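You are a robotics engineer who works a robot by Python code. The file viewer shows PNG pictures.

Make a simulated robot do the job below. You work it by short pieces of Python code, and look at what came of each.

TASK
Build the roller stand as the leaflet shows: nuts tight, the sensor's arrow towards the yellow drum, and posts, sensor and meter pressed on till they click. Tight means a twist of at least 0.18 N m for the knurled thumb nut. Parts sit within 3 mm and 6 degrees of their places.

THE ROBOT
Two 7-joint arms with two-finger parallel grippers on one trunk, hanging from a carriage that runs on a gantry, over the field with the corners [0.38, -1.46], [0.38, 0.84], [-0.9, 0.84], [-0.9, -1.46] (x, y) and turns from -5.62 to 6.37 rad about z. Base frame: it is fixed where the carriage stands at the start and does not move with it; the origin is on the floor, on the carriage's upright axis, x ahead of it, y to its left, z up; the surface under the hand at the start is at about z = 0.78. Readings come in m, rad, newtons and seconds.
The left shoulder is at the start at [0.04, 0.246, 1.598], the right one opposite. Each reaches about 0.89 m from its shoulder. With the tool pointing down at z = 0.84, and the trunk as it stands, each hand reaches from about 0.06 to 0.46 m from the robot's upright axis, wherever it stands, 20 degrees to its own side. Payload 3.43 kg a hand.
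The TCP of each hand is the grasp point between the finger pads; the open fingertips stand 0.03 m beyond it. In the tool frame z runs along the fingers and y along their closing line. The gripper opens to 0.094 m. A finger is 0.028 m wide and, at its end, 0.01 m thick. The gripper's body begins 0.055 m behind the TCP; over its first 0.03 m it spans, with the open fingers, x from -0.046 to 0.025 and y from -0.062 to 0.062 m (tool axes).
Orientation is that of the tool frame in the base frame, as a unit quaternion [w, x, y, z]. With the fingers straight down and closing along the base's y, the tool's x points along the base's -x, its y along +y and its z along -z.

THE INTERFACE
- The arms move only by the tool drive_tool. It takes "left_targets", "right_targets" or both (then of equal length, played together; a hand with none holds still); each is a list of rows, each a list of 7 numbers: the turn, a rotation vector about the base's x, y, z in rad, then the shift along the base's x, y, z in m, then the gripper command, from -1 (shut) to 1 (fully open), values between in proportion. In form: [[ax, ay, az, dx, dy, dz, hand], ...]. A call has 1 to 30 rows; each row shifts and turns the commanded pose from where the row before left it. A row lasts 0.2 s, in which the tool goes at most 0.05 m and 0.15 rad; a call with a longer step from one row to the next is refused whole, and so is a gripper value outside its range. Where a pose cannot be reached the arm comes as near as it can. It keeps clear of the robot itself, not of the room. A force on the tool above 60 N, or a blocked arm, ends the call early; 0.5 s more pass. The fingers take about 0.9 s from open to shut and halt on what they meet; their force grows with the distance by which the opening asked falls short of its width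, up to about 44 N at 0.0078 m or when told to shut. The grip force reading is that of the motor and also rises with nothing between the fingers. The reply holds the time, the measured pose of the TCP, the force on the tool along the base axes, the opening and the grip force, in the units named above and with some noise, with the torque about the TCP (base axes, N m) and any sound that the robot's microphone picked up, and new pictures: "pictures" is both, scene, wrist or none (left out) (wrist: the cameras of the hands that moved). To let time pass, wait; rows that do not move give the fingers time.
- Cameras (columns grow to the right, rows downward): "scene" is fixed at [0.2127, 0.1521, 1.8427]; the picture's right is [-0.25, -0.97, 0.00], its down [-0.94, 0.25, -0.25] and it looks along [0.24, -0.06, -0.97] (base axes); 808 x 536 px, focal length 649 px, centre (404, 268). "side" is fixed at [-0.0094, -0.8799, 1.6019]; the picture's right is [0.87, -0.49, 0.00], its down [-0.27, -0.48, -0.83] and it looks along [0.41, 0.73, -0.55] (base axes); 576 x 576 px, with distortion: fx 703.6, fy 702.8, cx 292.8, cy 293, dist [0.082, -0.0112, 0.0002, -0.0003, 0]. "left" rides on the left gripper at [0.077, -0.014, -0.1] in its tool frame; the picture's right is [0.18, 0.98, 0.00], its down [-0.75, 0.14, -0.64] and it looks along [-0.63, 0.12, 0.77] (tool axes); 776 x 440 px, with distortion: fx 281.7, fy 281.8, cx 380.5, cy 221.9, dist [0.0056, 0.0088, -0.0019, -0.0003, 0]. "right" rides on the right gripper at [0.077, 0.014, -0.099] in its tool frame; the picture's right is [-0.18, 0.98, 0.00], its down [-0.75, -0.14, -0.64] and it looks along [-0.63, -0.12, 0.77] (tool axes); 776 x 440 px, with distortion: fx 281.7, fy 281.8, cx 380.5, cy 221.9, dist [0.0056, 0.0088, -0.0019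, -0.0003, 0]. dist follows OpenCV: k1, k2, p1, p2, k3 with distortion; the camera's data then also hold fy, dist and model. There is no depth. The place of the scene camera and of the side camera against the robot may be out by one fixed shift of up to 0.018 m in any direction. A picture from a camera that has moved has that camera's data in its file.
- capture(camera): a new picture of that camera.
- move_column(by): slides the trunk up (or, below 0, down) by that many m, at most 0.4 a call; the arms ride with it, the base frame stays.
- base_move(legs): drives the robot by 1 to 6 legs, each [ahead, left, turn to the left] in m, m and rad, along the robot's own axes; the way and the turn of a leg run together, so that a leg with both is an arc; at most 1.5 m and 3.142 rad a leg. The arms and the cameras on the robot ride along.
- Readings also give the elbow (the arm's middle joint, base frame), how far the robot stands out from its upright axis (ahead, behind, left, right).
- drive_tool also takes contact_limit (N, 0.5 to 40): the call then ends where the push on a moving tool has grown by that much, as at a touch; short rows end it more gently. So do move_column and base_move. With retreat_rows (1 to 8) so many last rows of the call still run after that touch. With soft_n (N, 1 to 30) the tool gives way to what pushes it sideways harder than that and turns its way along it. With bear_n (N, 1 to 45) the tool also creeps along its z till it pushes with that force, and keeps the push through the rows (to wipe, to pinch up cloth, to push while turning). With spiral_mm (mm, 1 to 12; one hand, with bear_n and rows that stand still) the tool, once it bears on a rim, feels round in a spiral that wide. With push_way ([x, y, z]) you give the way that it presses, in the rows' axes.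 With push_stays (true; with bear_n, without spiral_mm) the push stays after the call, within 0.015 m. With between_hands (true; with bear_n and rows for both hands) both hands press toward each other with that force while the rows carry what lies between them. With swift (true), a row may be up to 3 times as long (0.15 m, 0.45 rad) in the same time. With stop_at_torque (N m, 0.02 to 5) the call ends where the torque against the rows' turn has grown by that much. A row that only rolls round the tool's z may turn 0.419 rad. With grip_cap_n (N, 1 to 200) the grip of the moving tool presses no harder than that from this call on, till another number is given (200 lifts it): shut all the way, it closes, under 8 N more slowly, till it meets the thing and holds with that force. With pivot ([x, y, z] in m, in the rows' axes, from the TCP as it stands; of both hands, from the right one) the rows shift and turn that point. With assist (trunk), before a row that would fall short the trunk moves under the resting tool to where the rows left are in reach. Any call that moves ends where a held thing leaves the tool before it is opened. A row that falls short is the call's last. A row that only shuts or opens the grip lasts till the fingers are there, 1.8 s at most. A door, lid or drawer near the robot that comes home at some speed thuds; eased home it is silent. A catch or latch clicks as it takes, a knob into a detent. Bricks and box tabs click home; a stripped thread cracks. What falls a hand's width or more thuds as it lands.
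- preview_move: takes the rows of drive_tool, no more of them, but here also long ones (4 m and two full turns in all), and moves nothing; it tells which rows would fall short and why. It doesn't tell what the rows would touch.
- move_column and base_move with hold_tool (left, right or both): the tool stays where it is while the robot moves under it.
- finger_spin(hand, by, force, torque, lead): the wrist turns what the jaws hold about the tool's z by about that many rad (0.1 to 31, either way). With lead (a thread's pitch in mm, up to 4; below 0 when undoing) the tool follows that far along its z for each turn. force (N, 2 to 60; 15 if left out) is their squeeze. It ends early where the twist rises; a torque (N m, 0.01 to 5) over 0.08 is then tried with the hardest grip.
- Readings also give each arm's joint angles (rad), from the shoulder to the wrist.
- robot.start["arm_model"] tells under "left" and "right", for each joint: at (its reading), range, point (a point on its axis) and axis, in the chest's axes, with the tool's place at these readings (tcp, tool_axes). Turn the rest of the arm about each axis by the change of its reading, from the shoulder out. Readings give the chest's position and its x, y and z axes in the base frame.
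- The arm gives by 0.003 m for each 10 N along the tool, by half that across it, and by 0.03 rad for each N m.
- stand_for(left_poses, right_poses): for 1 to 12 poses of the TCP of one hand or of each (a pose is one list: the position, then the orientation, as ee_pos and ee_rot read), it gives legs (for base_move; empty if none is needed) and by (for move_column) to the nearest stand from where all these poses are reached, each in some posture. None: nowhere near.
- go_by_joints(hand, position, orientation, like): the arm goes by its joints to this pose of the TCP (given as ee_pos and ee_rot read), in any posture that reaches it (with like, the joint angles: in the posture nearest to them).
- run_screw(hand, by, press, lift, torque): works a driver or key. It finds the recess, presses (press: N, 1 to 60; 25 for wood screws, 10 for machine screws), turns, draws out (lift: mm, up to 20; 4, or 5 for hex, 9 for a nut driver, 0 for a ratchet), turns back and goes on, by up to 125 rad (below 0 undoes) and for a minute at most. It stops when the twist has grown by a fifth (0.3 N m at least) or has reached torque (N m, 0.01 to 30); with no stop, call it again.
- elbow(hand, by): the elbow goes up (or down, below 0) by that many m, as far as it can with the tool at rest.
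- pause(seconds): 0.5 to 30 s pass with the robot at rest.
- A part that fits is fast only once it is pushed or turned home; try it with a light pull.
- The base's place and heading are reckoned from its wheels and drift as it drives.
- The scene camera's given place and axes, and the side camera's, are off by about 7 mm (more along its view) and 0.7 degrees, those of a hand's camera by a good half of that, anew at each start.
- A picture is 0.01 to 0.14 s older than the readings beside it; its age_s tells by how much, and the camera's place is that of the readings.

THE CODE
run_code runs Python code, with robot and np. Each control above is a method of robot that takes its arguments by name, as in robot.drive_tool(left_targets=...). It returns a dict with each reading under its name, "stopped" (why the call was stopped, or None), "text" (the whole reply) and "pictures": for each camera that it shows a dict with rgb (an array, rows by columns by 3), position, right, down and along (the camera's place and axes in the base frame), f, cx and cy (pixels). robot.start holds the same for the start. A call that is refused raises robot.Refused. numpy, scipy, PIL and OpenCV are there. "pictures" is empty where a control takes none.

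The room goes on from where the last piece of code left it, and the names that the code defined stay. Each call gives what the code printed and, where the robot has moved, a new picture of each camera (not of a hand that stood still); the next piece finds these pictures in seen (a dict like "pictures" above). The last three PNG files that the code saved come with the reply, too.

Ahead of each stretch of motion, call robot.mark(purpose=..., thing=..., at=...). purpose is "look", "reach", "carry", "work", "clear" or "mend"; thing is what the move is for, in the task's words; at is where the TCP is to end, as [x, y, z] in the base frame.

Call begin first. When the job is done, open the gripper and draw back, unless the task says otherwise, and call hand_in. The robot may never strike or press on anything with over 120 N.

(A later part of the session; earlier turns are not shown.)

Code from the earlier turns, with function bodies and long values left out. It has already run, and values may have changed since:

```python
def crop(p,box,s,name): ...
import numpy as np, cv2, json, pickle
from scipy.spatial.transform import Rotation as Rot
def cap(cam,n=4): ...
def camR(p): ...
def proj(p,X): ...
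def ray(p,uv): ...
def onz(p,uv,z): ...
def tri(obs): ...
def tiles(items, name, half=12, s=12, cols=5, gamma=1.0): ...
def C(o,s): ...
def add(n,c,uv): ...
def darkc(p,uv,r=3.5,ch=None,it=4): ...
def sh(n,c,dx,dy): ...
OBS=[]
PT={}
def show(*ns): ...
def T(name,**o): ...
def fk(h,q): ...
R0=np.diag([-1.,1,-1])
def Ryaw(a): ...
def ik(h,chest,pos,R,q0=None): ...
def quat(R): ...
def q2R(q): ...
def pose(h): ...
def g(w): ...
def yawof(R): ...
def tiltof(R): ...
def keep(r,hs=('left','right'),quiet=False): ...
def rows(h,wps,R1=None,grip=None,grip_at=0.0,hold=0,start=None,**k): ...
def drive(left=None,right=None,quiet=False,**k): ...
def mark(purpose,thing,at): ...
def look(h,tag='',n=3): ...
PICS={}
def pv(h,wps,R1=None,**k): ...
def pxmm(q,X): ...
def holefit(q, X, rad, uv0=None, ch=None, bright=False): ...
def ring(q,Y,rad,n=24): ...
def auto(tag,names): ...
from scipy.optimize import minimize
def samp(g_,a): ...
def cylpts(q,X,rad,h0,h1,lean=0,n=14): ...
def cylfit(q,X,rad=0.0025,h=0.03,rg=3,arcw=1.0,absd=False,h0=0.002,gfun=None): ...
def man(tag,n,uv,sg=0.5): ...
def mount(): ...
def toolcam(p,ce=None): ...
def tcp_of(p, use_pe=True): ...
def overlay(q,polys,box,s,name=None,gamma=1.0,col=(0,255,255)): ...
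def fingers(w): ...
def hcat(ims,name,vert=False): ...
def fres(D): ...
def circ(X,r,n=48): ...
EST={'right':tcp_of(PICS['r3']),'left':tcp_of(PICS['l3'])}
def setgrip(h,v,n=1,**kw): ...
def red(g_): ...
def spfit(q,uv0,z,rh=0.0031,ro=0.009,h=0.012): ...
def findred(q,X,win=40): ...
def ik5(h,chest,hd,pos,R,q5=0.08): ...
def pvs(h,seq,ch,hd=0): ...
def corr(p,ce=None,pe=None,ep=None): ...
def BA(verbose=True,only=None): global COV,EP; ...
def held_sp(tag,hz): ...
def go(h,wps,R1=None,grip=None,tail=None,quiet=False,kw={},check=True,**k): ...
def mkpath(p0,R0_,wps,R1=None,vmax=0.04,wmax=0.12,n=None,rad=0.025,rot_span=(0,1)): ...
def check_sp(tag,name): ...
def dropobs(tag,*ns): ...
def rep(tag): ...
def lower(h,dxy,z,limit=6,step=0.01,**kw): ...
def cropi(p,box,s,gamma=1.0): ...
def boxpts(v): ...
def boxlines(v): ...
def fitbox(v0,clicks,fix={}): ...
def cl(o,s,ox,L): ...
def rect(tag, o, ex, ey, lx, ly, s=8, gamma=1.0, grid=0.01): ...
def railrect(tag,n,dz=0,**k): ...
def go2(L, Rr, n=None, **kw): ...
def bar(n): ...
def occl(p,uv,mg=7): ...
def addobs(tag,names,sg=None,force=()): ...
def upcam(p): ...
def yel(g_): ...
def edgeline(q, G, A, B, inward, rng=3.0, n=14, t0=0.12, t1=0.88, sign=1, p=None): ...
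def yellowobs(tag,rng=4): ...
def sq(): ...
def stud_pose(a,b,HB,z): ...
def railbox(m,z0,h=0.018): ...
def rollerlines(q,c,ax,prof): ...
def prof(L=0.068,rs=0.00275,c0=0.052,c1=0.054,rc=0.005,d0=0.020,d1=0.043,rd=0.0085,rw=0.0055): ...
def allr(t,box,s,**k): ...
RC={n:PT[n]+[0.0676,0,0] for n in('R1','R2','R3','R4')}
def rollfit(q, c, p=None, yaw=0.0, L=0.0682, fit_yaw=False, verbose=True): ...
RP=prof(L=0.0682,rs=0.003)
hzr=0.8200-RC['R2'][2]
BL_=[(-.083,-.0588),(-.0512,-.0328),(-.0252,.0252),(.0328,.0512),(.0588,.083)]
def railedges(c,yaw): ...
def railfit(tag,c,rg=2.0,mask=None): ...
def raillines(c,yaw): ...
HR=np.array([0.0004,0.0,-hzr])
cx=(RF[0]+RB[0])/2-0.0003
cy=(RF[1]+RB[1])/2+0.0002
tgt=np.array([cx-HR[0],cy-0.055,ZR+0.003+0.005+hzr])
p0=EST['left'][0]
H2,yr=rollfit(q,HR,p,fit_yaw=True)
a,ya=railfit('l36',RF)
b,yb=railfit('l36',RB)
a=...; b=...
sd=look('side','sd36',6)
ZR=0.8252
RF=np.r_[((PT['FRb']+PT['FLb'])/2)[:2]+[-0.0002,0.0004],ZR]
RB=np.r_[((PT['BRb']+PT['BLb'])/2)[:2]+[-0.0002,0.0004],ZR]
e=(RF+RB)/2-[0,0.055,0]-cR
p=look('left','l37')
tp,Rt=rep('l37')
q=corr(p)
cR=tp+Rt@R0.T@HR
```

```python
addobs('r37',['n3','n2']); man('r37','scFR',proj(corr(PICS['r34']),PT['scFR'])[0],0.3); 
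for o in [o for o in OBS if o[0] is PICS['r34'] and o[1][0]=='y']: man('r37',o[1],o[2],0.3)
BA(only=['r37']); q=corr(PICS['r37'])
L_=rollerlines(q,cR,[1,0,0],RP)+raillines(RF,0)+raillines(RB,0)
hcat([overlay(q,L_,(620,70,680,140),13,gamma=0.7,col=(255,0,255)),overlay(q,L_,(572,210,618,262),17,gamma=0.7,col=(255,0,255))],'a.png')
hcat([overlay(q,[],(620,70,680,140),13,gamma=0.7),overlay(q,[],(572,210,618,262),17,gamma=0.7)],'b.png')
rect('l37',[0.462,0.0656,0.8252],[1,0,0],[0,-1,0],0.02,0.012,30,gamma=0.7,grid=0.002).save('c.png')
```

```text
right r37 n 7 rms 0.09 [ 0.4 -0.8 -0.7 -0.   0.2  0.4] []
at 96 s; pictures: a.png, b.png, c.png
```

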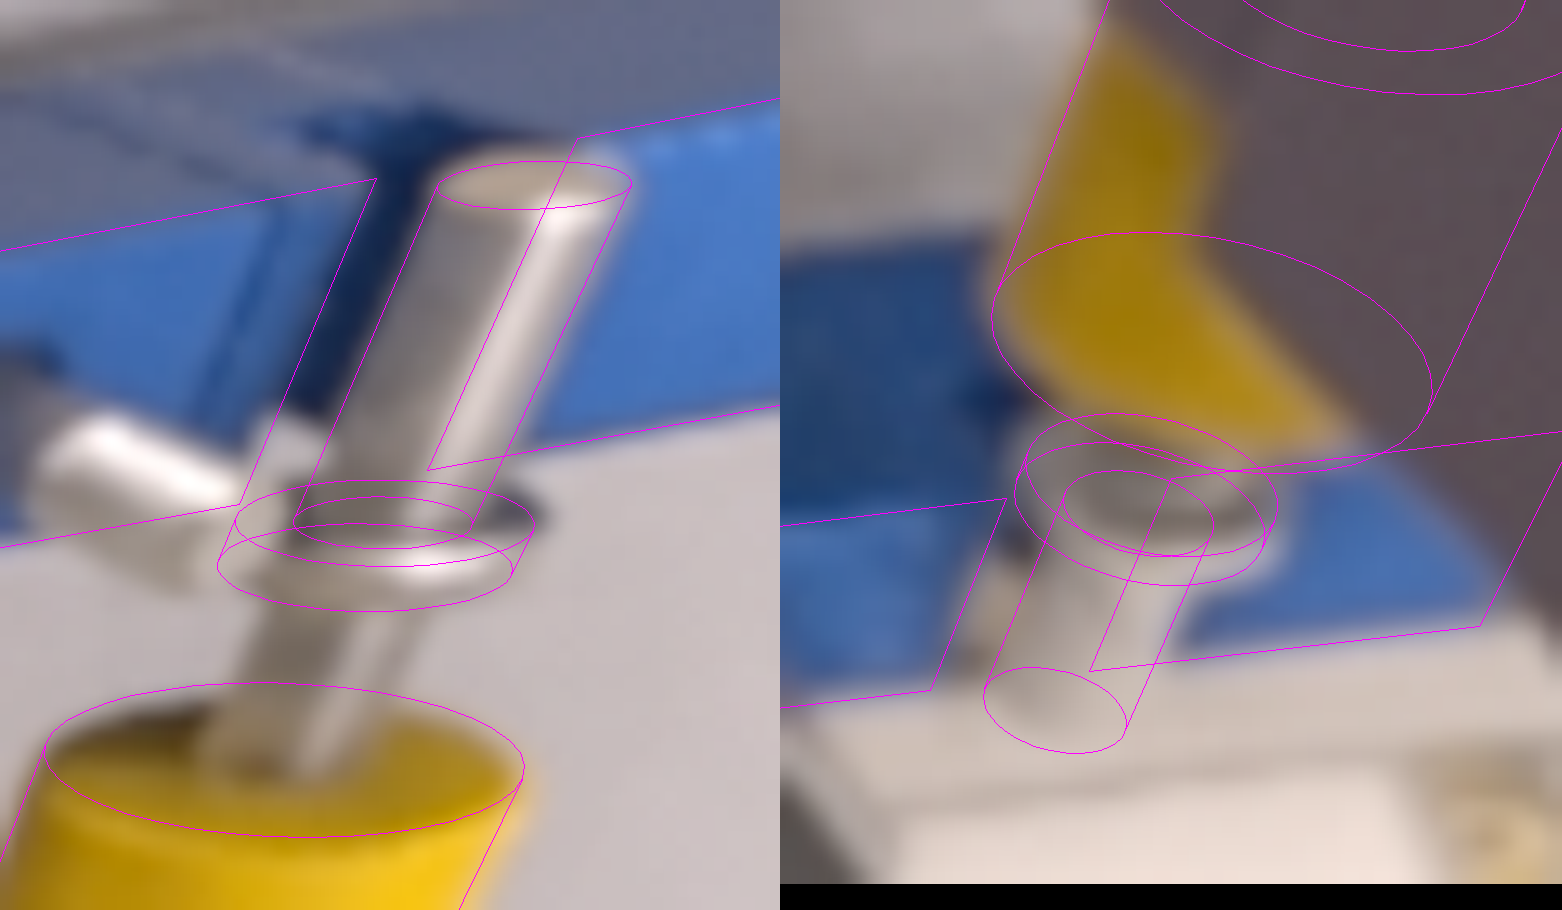

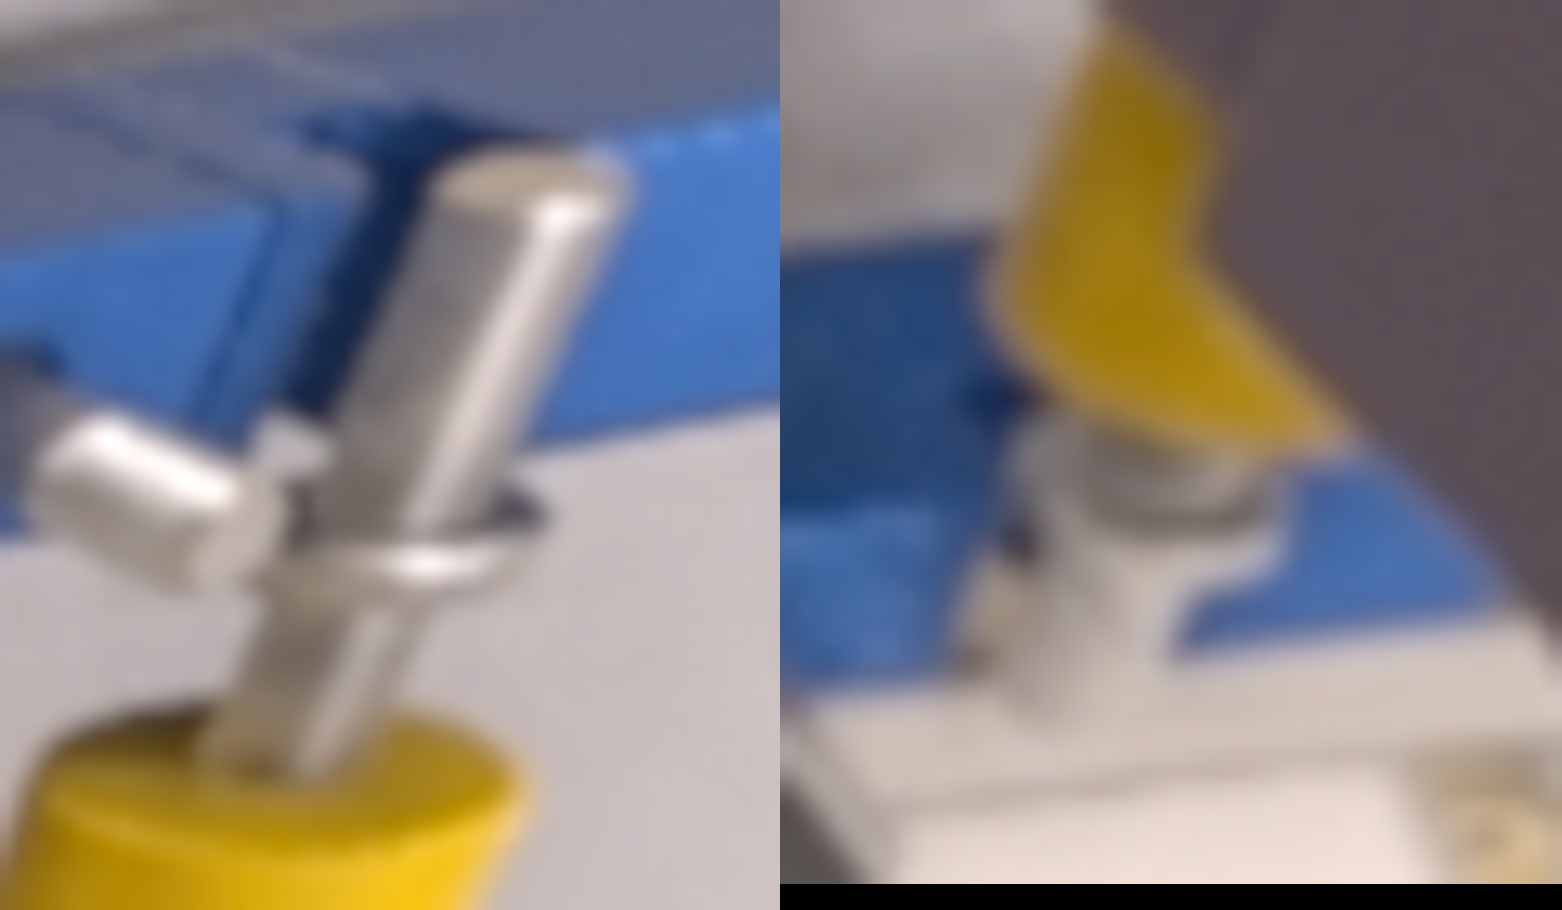

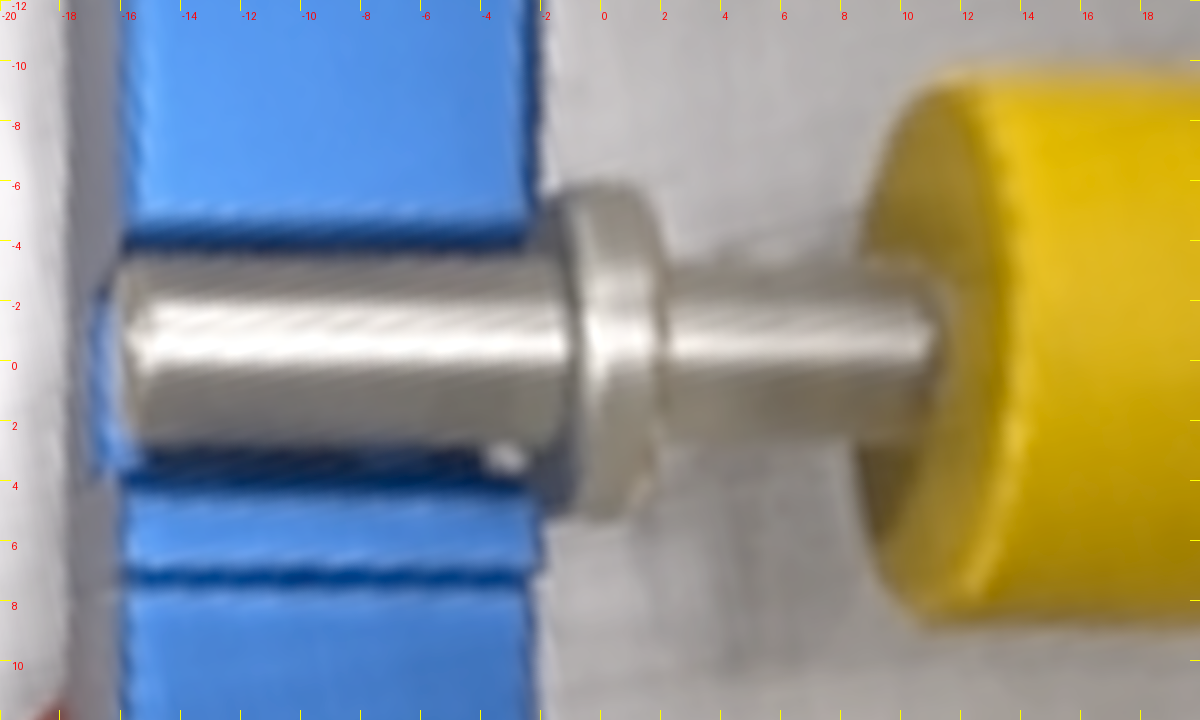

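```python
mark('mend','yellow drum',(0.5155,0.0656,0.842))
EST['left']=(np.array([0.5150,0.0655,0.8520]),R0)
r=drive(left=[[0,0,0,0.0008,0,0.0005,-1],[0,0,0,0,0,-0.002,-1],[0,0,0,0,0,-0.004,-1],[0,0,0,0,0,-0.005,-1]],contact_limit=6)
p=look('left','l38'); addobs('l38',['n1','n2','w1R','w2R','w1L','pFb','pBb']); BA(only=['l38']); tp,Rt=rep('l38')
q=corr(p); cR=tp+Rt@R0.T@HR; print(cR.round(4))
rect('l38',[0.462,0.0656,0.8252],[1,0,0],[0,-1,0],0.02,0.012,30,gamma=0.7,grid=0.002).save('c.png')
look('right','r38'); cropi(PICS['r38'],(540,60,720,270),5,0.7).save('b.png')
```

```text
left t=97.0 [0.5153 0.0664 0.8425] yaw 0.00 tilt [ 0.11 -0.11] F [0.2, 0.6, 3.1] M [0.04, 0.04, -0.04] w 0.0104 gf 43.8 q [ 0.02 -0.02 -0.9   1.57  0.09 -1.61  0.82]
  stopped: None | ["left joints allow a turn about the tool's z of: [5.061, -2.443]", 'stops so far: 1, the hardest at 76 N'] chest [0.2187, 0.1316, 1.3893]
left l38 n 7 rms 0.07 [ 0.7 -0.8 -0.1  0.7  0.2 -0.8] []
l38 tcp [0.515  0.0658 0.8424] - cmd [-0.   0.3 -9.6] yaw -0.05 tilt [0.07 0.05]
[0.5153 0.0658 0.8194]
at 97 s; pictures: scene, left, side, c.png, b.png
```

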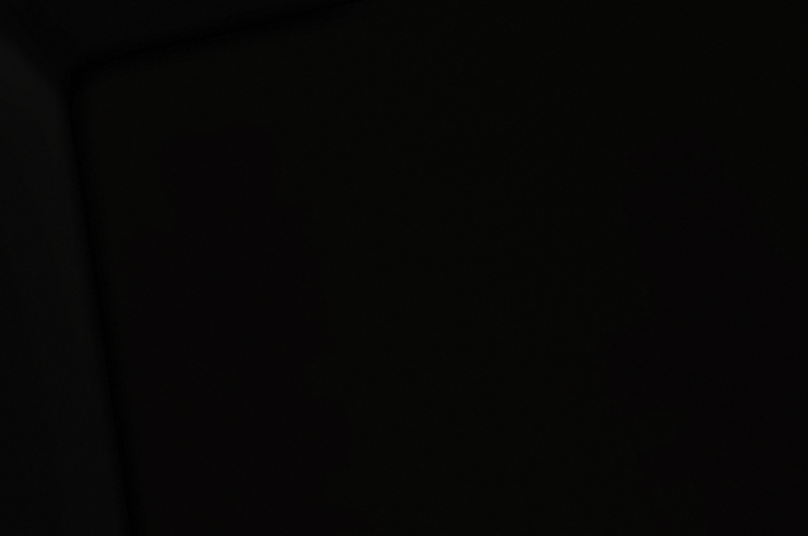

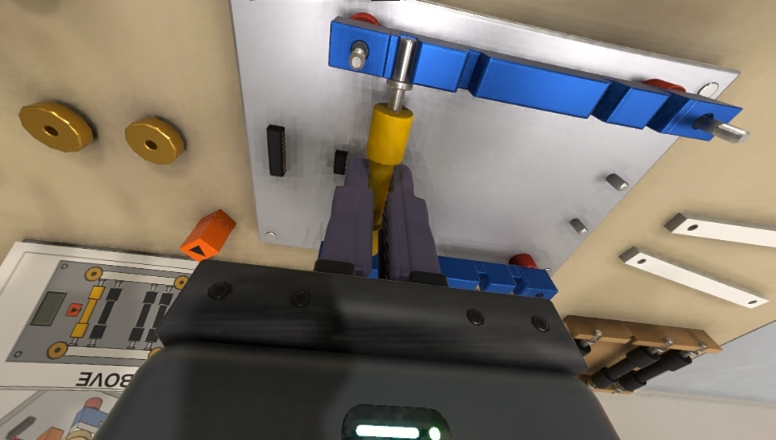

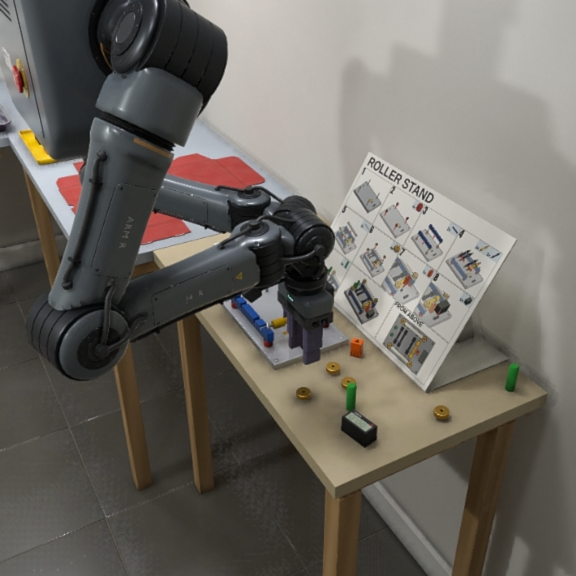

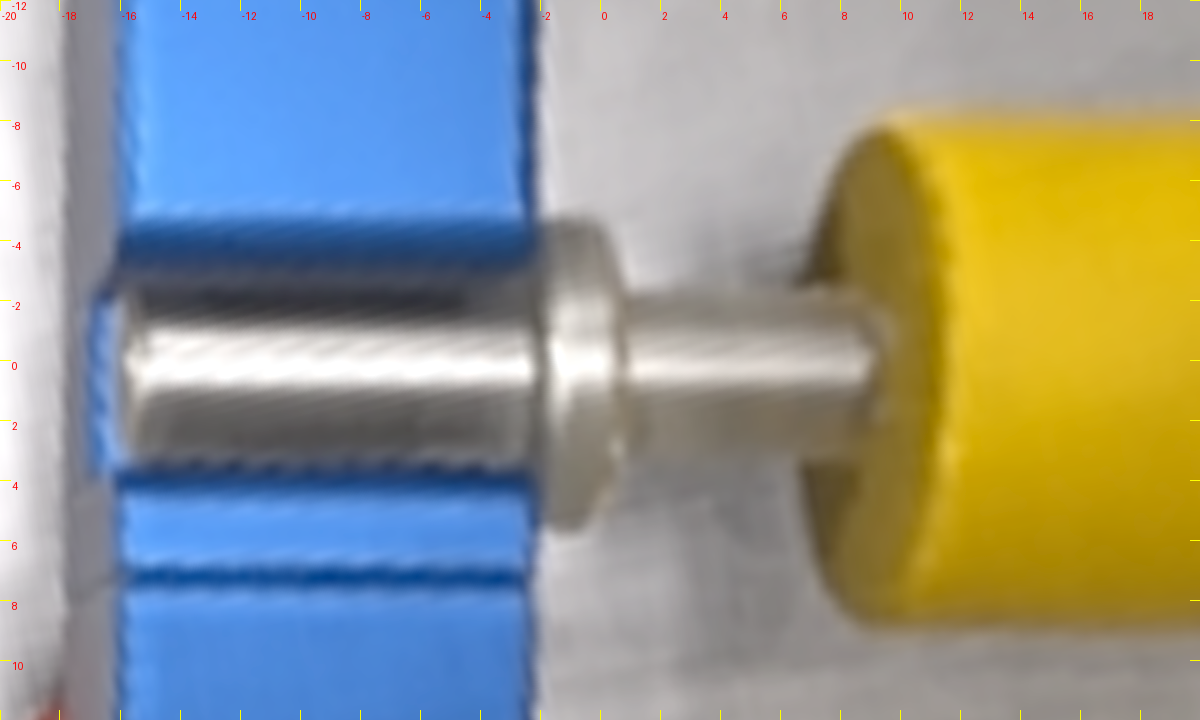

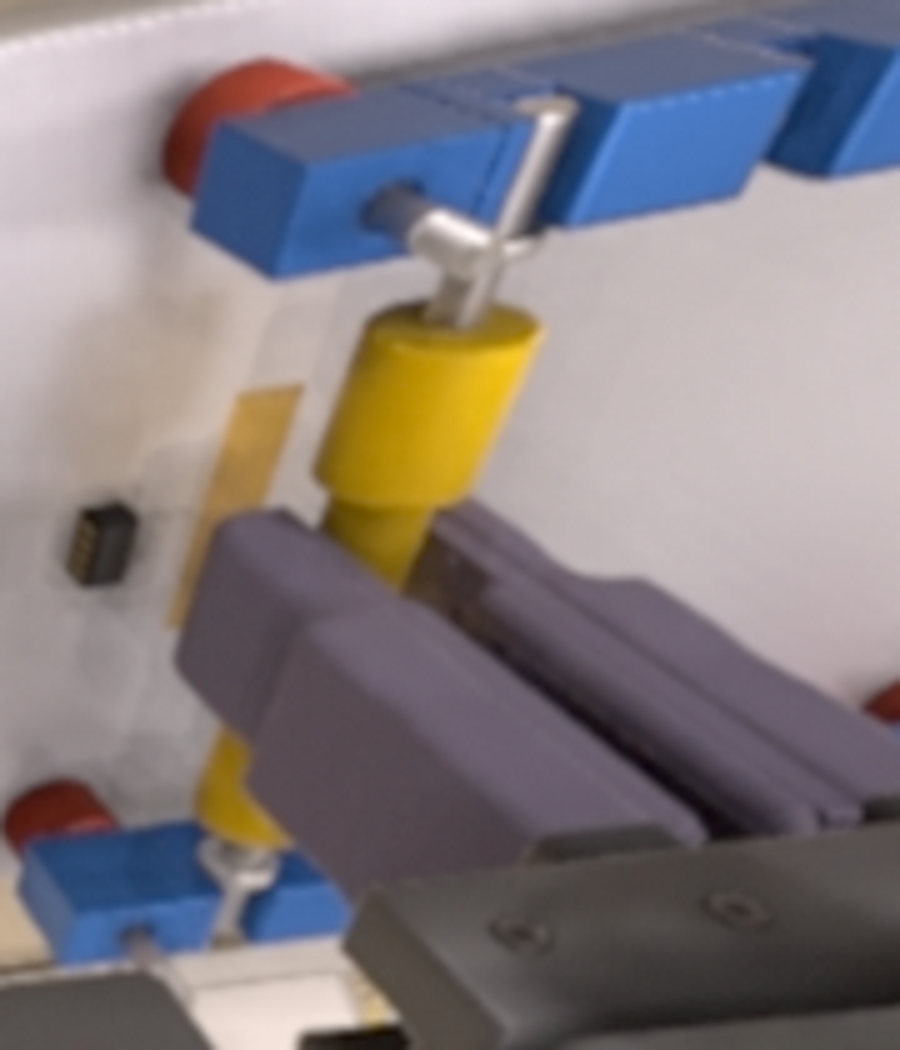

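```python
EST['left']=(np.array([0.5156,0.0656,0.8418]),R0)
def fetch_roller(n,thing,tag,prev,rel=0.024):
    p0=EST['left'][0]
    mark('clear',prev,p0+[0,0,0.05])
    setgrip('left',g(rel))
    tgt=np.r_[RC[n][:2],0.820]
    mark('reach',thing,tgt)
    go('left',[p0+[0,0,0.052],(0.565,min(0.33,tgt[1]),0.895),np.r_[tgt[:2],0.888],np.r_[tgt[:2],0.846]],R0,grip=g(0.025),grip_at=0.3,rad=0.03,vmax=0.044)
    p=look('left',tag); q=corr(p); tp,Rt=rep(tag)
    c_,y_=rollfit(q,RC[n],p,fit_yaw=True); d=c_-tp; print(n,c_.round(4),round(np.degrees(y_),2),(d*1000).round(1))
    overlay(q,rollerlines(q,c_,[1,0,0],RP),(300,0,480,280),4,'a.png',gamma=0.7,col=(255,0,255))
    assert np.abs(d[:2]).max()<0.003
    tgt=np.r_[EST['left'][0][:2]+0.6*d[:2],0.820]
    go('left',[tgt],vmax=0.014,tail=[-1])
    p=look('left',tag+'g'); tp,Rt=rep(tag+'g'); q=upcam(p); H,yr=rollfit(q,[0,0,-hzr],p,fit_yaw=True); print('held',H.round(4),np.degrees(yr))
    overlay(q,rollerlines(q,H,[np.cos(yr),np.sin(yr),0],RP),(340,20,450,200),6,'b.png',gamma=0.6,col=(255,0,255))
    return H
HR=fetch_roller('R1','black roller','l39','yellow drum')
look('right','r39'); cropi(PICS['r39'],(540,60,720,270),5,0.7).save('c.png')
```

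```text
left t=97.8 [0.5157 0.0658 0.8413] yaw 0.00 tilt [ 0.11 -0.11] F [-0.2, 0.3, -0.2] M [-0.02, -0.03, 0.01] w 0.0244 gf 0.1 q [ 0.02 -0.02 -0.9   1.57  0.09 -1.6   0.82]
  stopped: None | ['left_mean force: [0.02, 0.32, 1.94]', 'right_mean force: [0.18, 0.28, -0.12]', "left joints allow a turn about the tool's z of: [5.061, -2.443]", 'stops so far: 1, the hardest at 76 N'] chest [0.2187, 0.1316, 1.3892]
left t=102.0 [0.7244 0.3197 0.8461] yaw 0.00 tilt [ 0.11 -0.11] F [0.3, 0.0, -0.1] M [0.0, -0.01, 0.02] w 0.0244 gf 0.0 q [ 0.23 -0.03 -0.12  1.34  0.01 -1.57  0.12]
  stopped: None | ["left joints allow a turn about the tool's z of: [5.76, -2.793]", 'stops so far: 1, the hardest at 76 N'] chest [0.2186, 0.1316, 1.3892]
l39 tcp [0.7268 0.3192 0.8468] - cmd [ 1.2 -0.4  0.8] yaw -0.04 tilt [ 0.13 -0.12]
R1 [0.7283 0.3194 0.7969] 0.49 [  1.5   0.2 -49.8]
left t=103.8 [0.7262 0.3192 0.8198] yaw 0.00 tilt [ 0.11 -0.11] F [0.1, -0.2, 0.7] M [0.02, 0.0, -0.01] w 0.0108 gf 43.6 q [ 0.24 -0.03 -0.12  1.25  0.01 -1.5   0.12]
  stopped: None | ["left joints allow a turn about the tool's z of: [5.76, -2.094]", 'stops so far: 1, the hardest at 76 N'] chest [0.2186, 0.1316, 1.3892]
l39g tcp [0.7258 0.3205 0.8203] - cmd [-0.7  0.8  0.3] yaw -0.08 tilt [0.08 0.04]
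held [ 0.0013 -0.0001 -0.0231] -0.03859980827626746
at 104 s; pictures: scene, left, side, a.png, b.png, c.png
```

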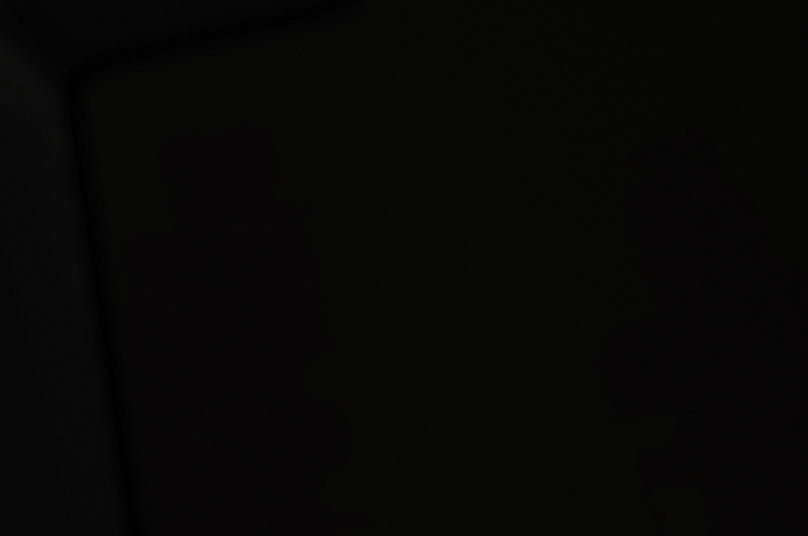

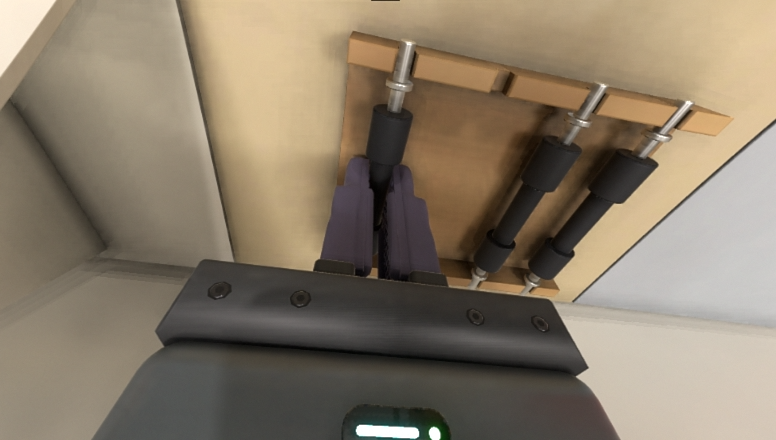

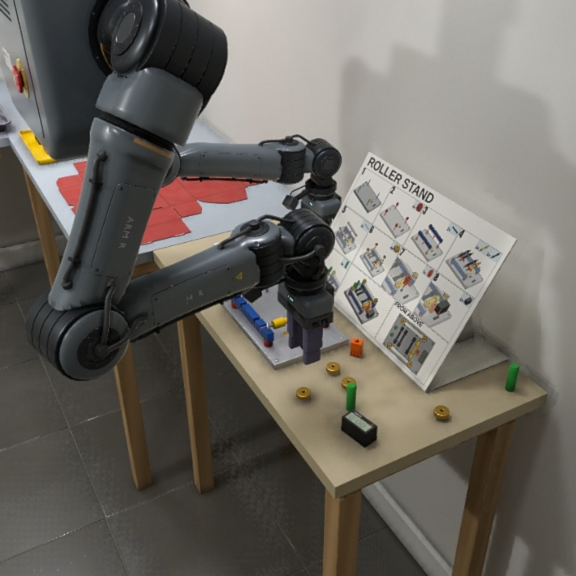

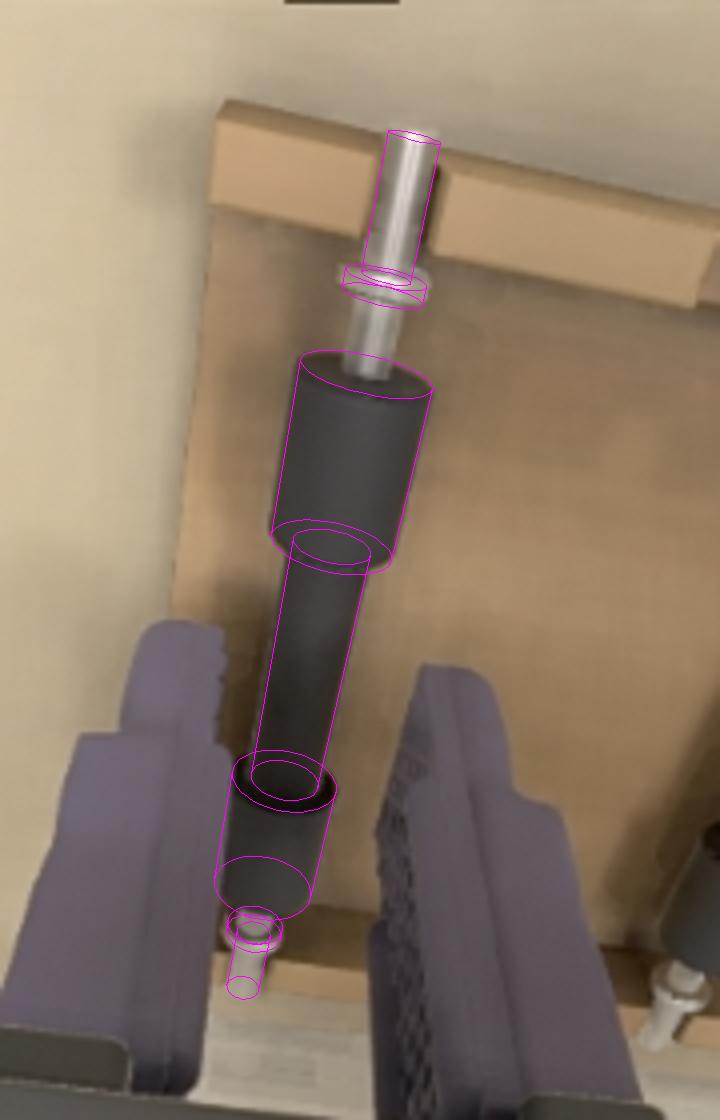

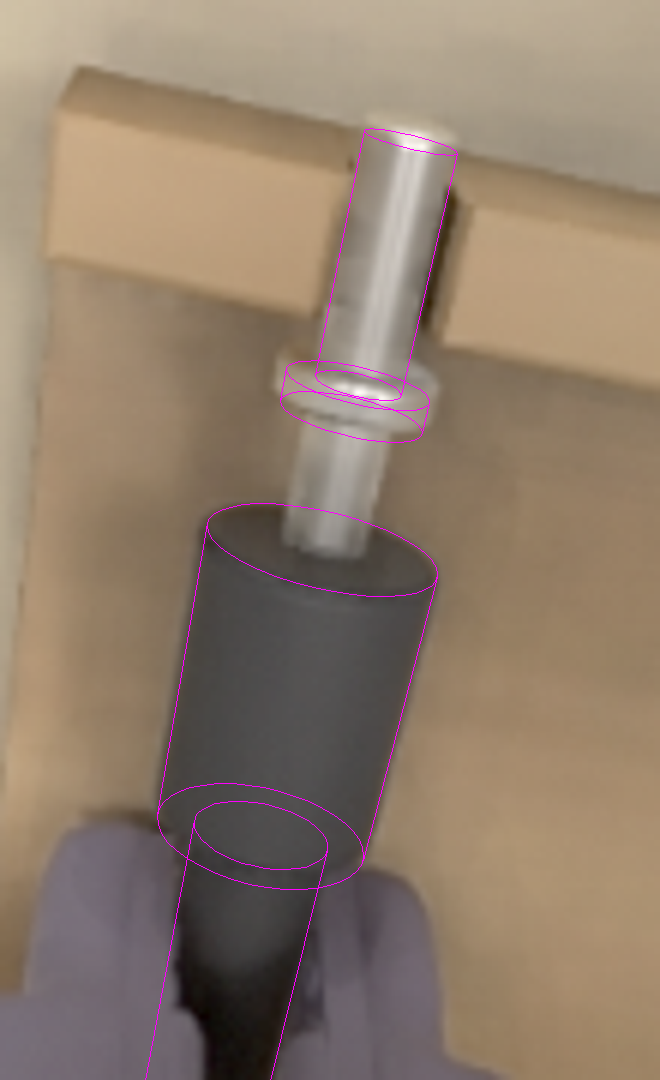

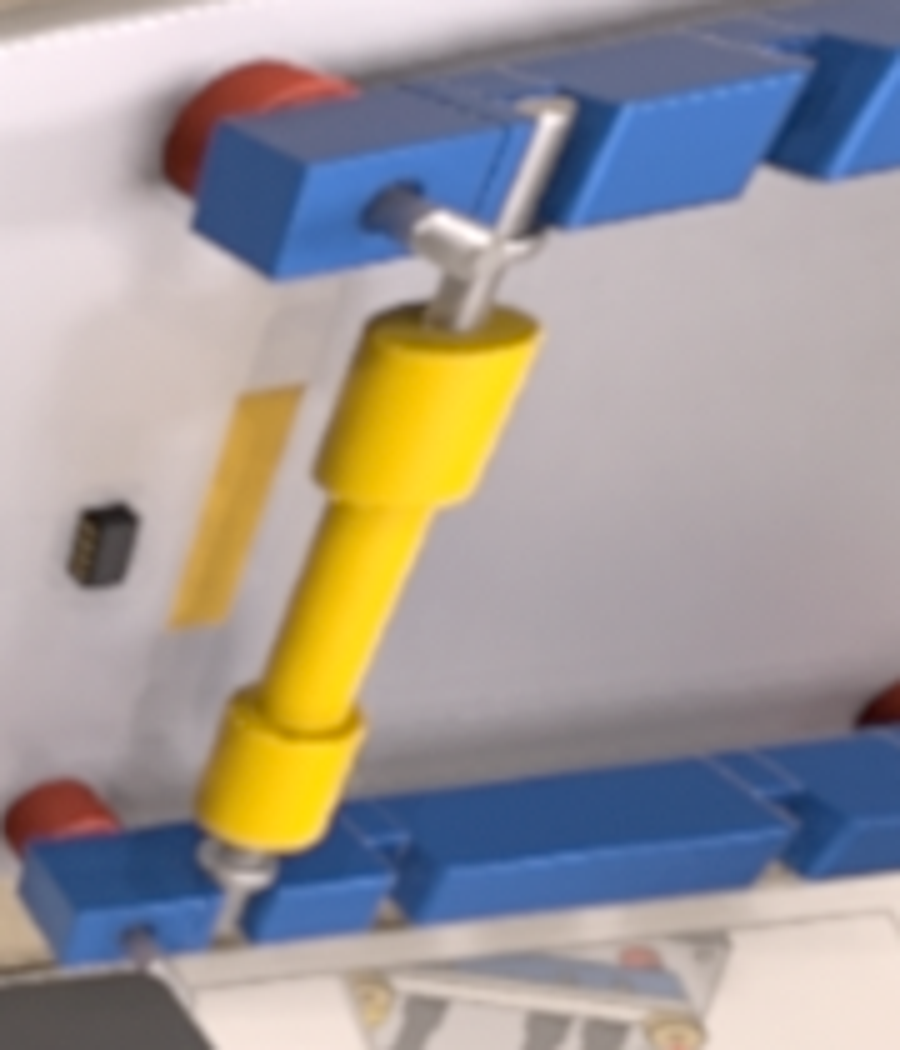

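```python
def axprof(tag):
    q=upcam(PICS[tag]); xs=np.arange(-0.072,-0.046,0.0001); G=np.ascontiguousarray(q['rgb'].astype(np.float32)[...,2])
    return xs,np.array([samp(G,proj(q,np.c_[xs,np.full(len(xs),y),np.full(len(xs),-hzr+0.003)])) for y in np.arange(-0.0056,0.0057,0.0004)])
def axshift(tag,ref='l35'):
    xs,A=axprof(ref); _,B=axprof(tag); m=np.zeros(A.shape,bool); ys=np.arange(-0.0056,0.0057,0.0004)
    m[np.abs(ys)<0.002,25:-25]=True; m[np.ix_(np.abs(ys)<0.0045,(xs>-0.0545)&(xs<-0.0495))]=True
    f=lambda Z:np.gradient(Z,axis=1); A,B=f(A),f(B)
    sc=[np.corrcoef(A[m],np.roll(B,-k,1)[m])[0,1] for k in range(-24,25)]; k=int(np.argmax(sc)); return (k-24)*1e-4,sc[k]
print(axshift('l38'),axshift('l39g'))
def carry_roller(tagg,tag,dy,thing):
    dx,s_=axshift(tagg); cy=(RF[1]+RB[1])/2
    tgt=np.array([0.5152-dx+0.0003,cy+dy,0.8560]); print('dx',dx,s_,tgt)
    p0=EST['left'][0]
    mark('carry',thing,np.r_[tgt[:2],0.842])
    go('left',[p0+[0,0,0.068],(0.555,min(0.33,p0[1]),0.895),np.r_[tgt[:2],0.893],tgt],R0,rad=0.03,vmax=0.042,hold=1)
    p=look('left',tag); c=addobs(tag,['n1','n2','w1R','w2R','w1L','w2L','pFb','pBb']); BA(only=[tag]); tp,Rt=rep(tag)
    a,ya=railfit(tag,RF); dx2,_=axshift(tag); print('rail',((a-RF)*1000).round(2),'dx',dx2)
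    e=np.array([0.5152-dx2-tp[0],cy+dy-tp[1]])+(a-RF)[:2]*0.7; print('to correct',(e*1000).round(2))
    rect(tag,[0.462,cy+dy,ZR],[1,0,0],[0,-1,0],0.02,0.012,30,gamma=0.7,grid=0.002).save('c.png')
    return e
e=carry_roller('l39g','l40',-0.029,'black roller')
```

```text
(0.0, np.float64(0.5935749788783208)) (0.0006000000000000001, np.float64(0.8292859940063864))
dx 0.0006000000000000001 0.8292859940063864 [0.5149    0.0915781 0.856    ]
left t=107.9 [0.515  0.0918 0.8554] yaw 0.00 tilt [ 0.11 -0.11] F [0.8, -1.3, 0.1] M [-0.01, -0.03, 0.02] w 0.0107 gf 44.1 q [-0.01  0.03 -0.87  1.68  0.1  -1.65  0.77]
  stopped: None | ["left joints allow a turn about the tool's z of: [3.142, -3.142]", 'stops so far: 1, the hardest at 76 N'] chest [0.2186, 0.1316, 1.3892]
left l40 n 7 rms 0.06 [-0.9  1.4 -0.2 -0.2  0.  -0.2] []
l40 tcp [0.5133 0.0917 0.8555] - cmd [-1.6  0.1 -0.5] yaw -0.06 tilt [ 0.06 -0.01]
rail [-0.03  0.38  0.  ] dx 0.0007
to correct [1.16 0.13]
at 108 s; pictures: scene, left, side, c.png
```

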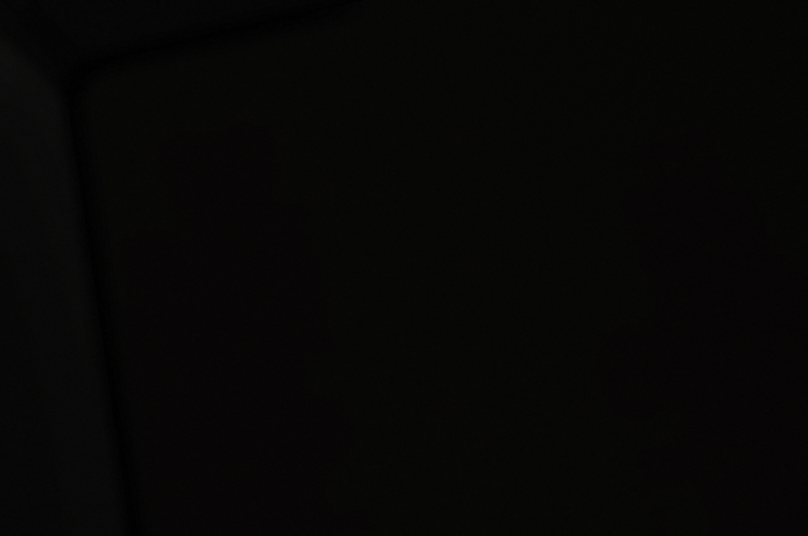

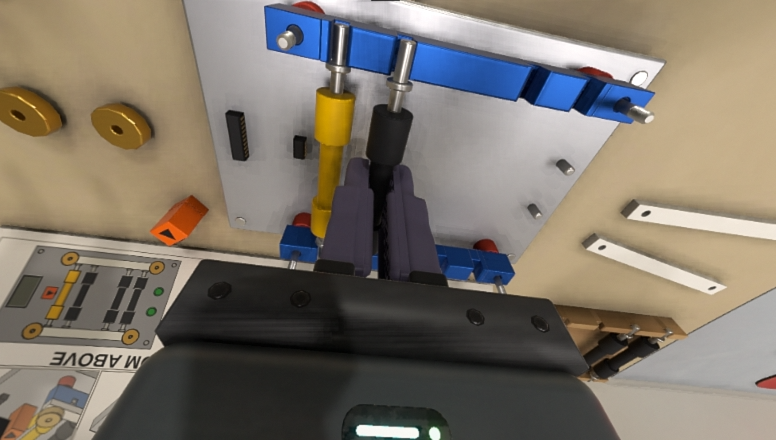

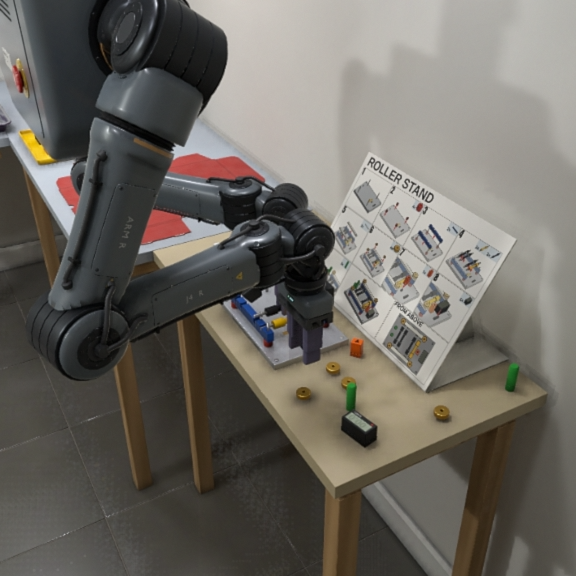

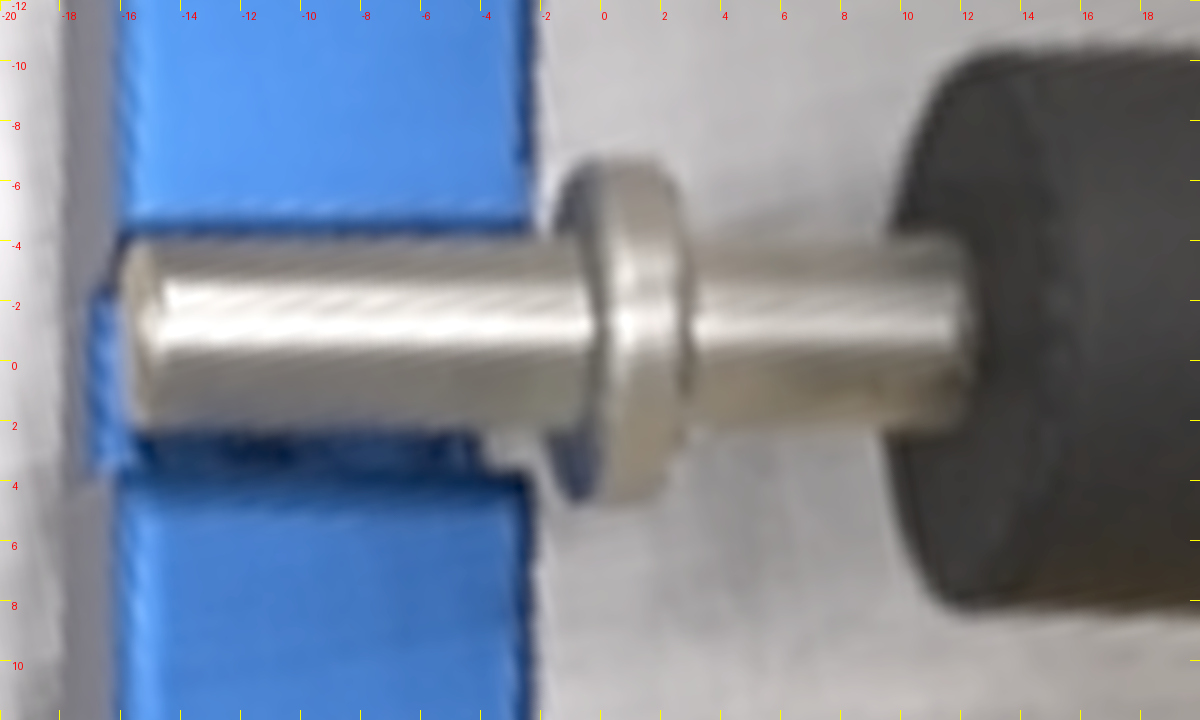

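```python
def seat_roller(e,tag):
    p0=EST['left'][0]; dz=p0[2]-0.8417
    r=drive(left=[[0,0,0,float(e[0]),float(e[1]),-0.001,-1],[0,0,0,0,0,-0.003,-1],[0,0,0,0,0,-(dz-0.004)/2,-1],[0,0,0,0,0,-(dz-0.004)/2,-1]],contact_limit=6)
    EST['left']=(np.array([p0[0]+e[0],p0[1]+e[1],0.8417 if r['stopped'] is None else pose('left')[0][2]]),R0)
    p=look('left',tag); addobs(tag,['n1','n2','w1R','w2R','w1L','w2L','pFb','pBb']); BA(only=[tag]); tp,Rt=rep(tag)
    rect(tag,[0.462,tp[1],ZR],[1,0,0],[0,-1,0],0.02,0.012,30,gamma=0.7,grid=0.002).save('c.png')
    return tp
tp=seat_roller((0.0008,0.0),'l41')
```

```text
left t=109.1 [0.5153 0.091  0.8427] yaw 0.00 tilt [ 0.11 -0.11] F [-1.5, 0.6, 4.7] M [0.03, -0.08, 0.02] w 0.0107 gf 43.5 q [-0.01  0.02 -0.86  1.64  0.1  -1.61  0.77]
  stopped: None | ["left joints allow a turn about the tool's z of: [5.061, -3.316]", 'stops so far: 1, the hardest at 76 N'] chest [0.2187, 0.1317, 1.3893]
left l41 n 6 rms 0.08 [-0.9  0.2 -0.7 -0.5  0.6 -0. ] []
l41 tcp [0.515  0.0916 0.8428] - cmd [-0.7  0.1  1.1] yaw -0.01 tilt [0.09 0.08]
at 109 s; pictures: scene, left, side, c.png
```

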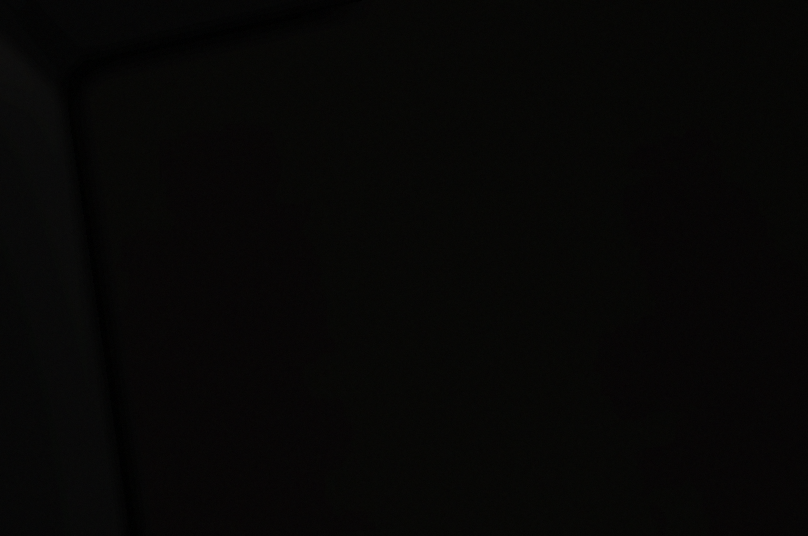

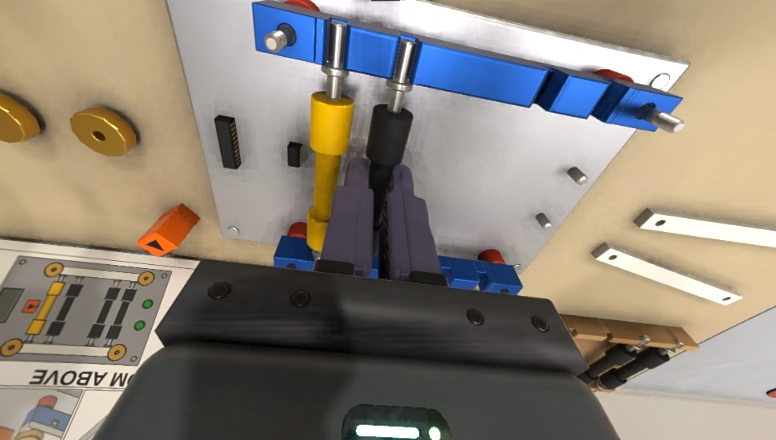

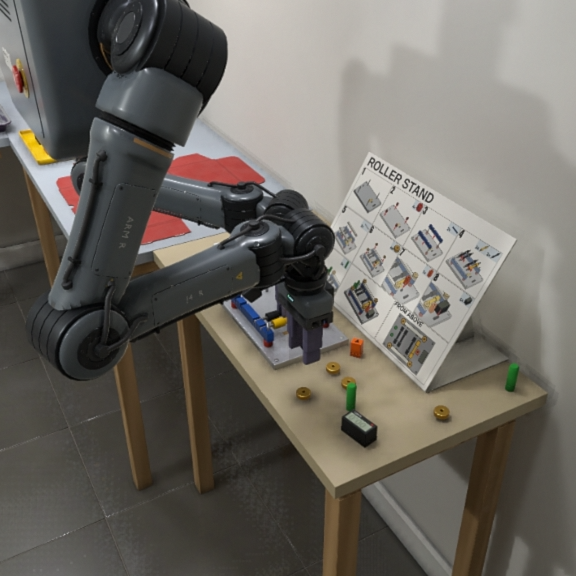

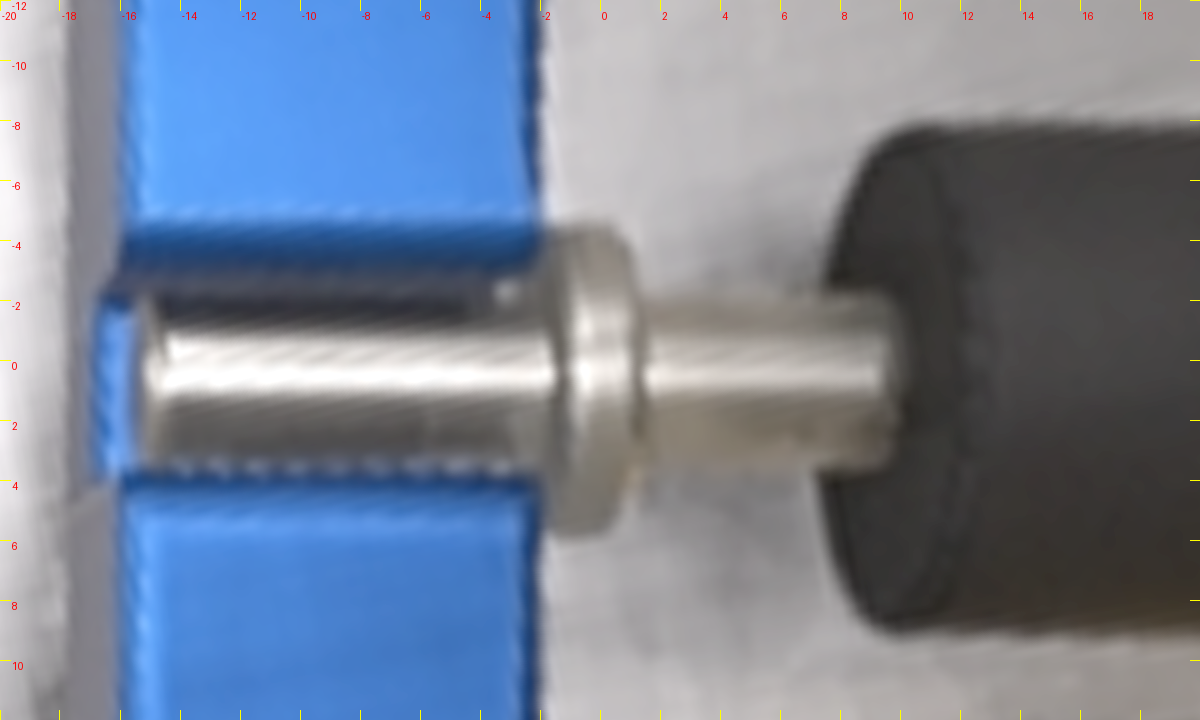

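```python
import inspect
from PIL import Image
Image.fromarray(PICS['l41']['rgb']).resize((1552,880),Image.BICUBIC).save('a.png')
```

```text
at 109 s; pictures: a.png
```

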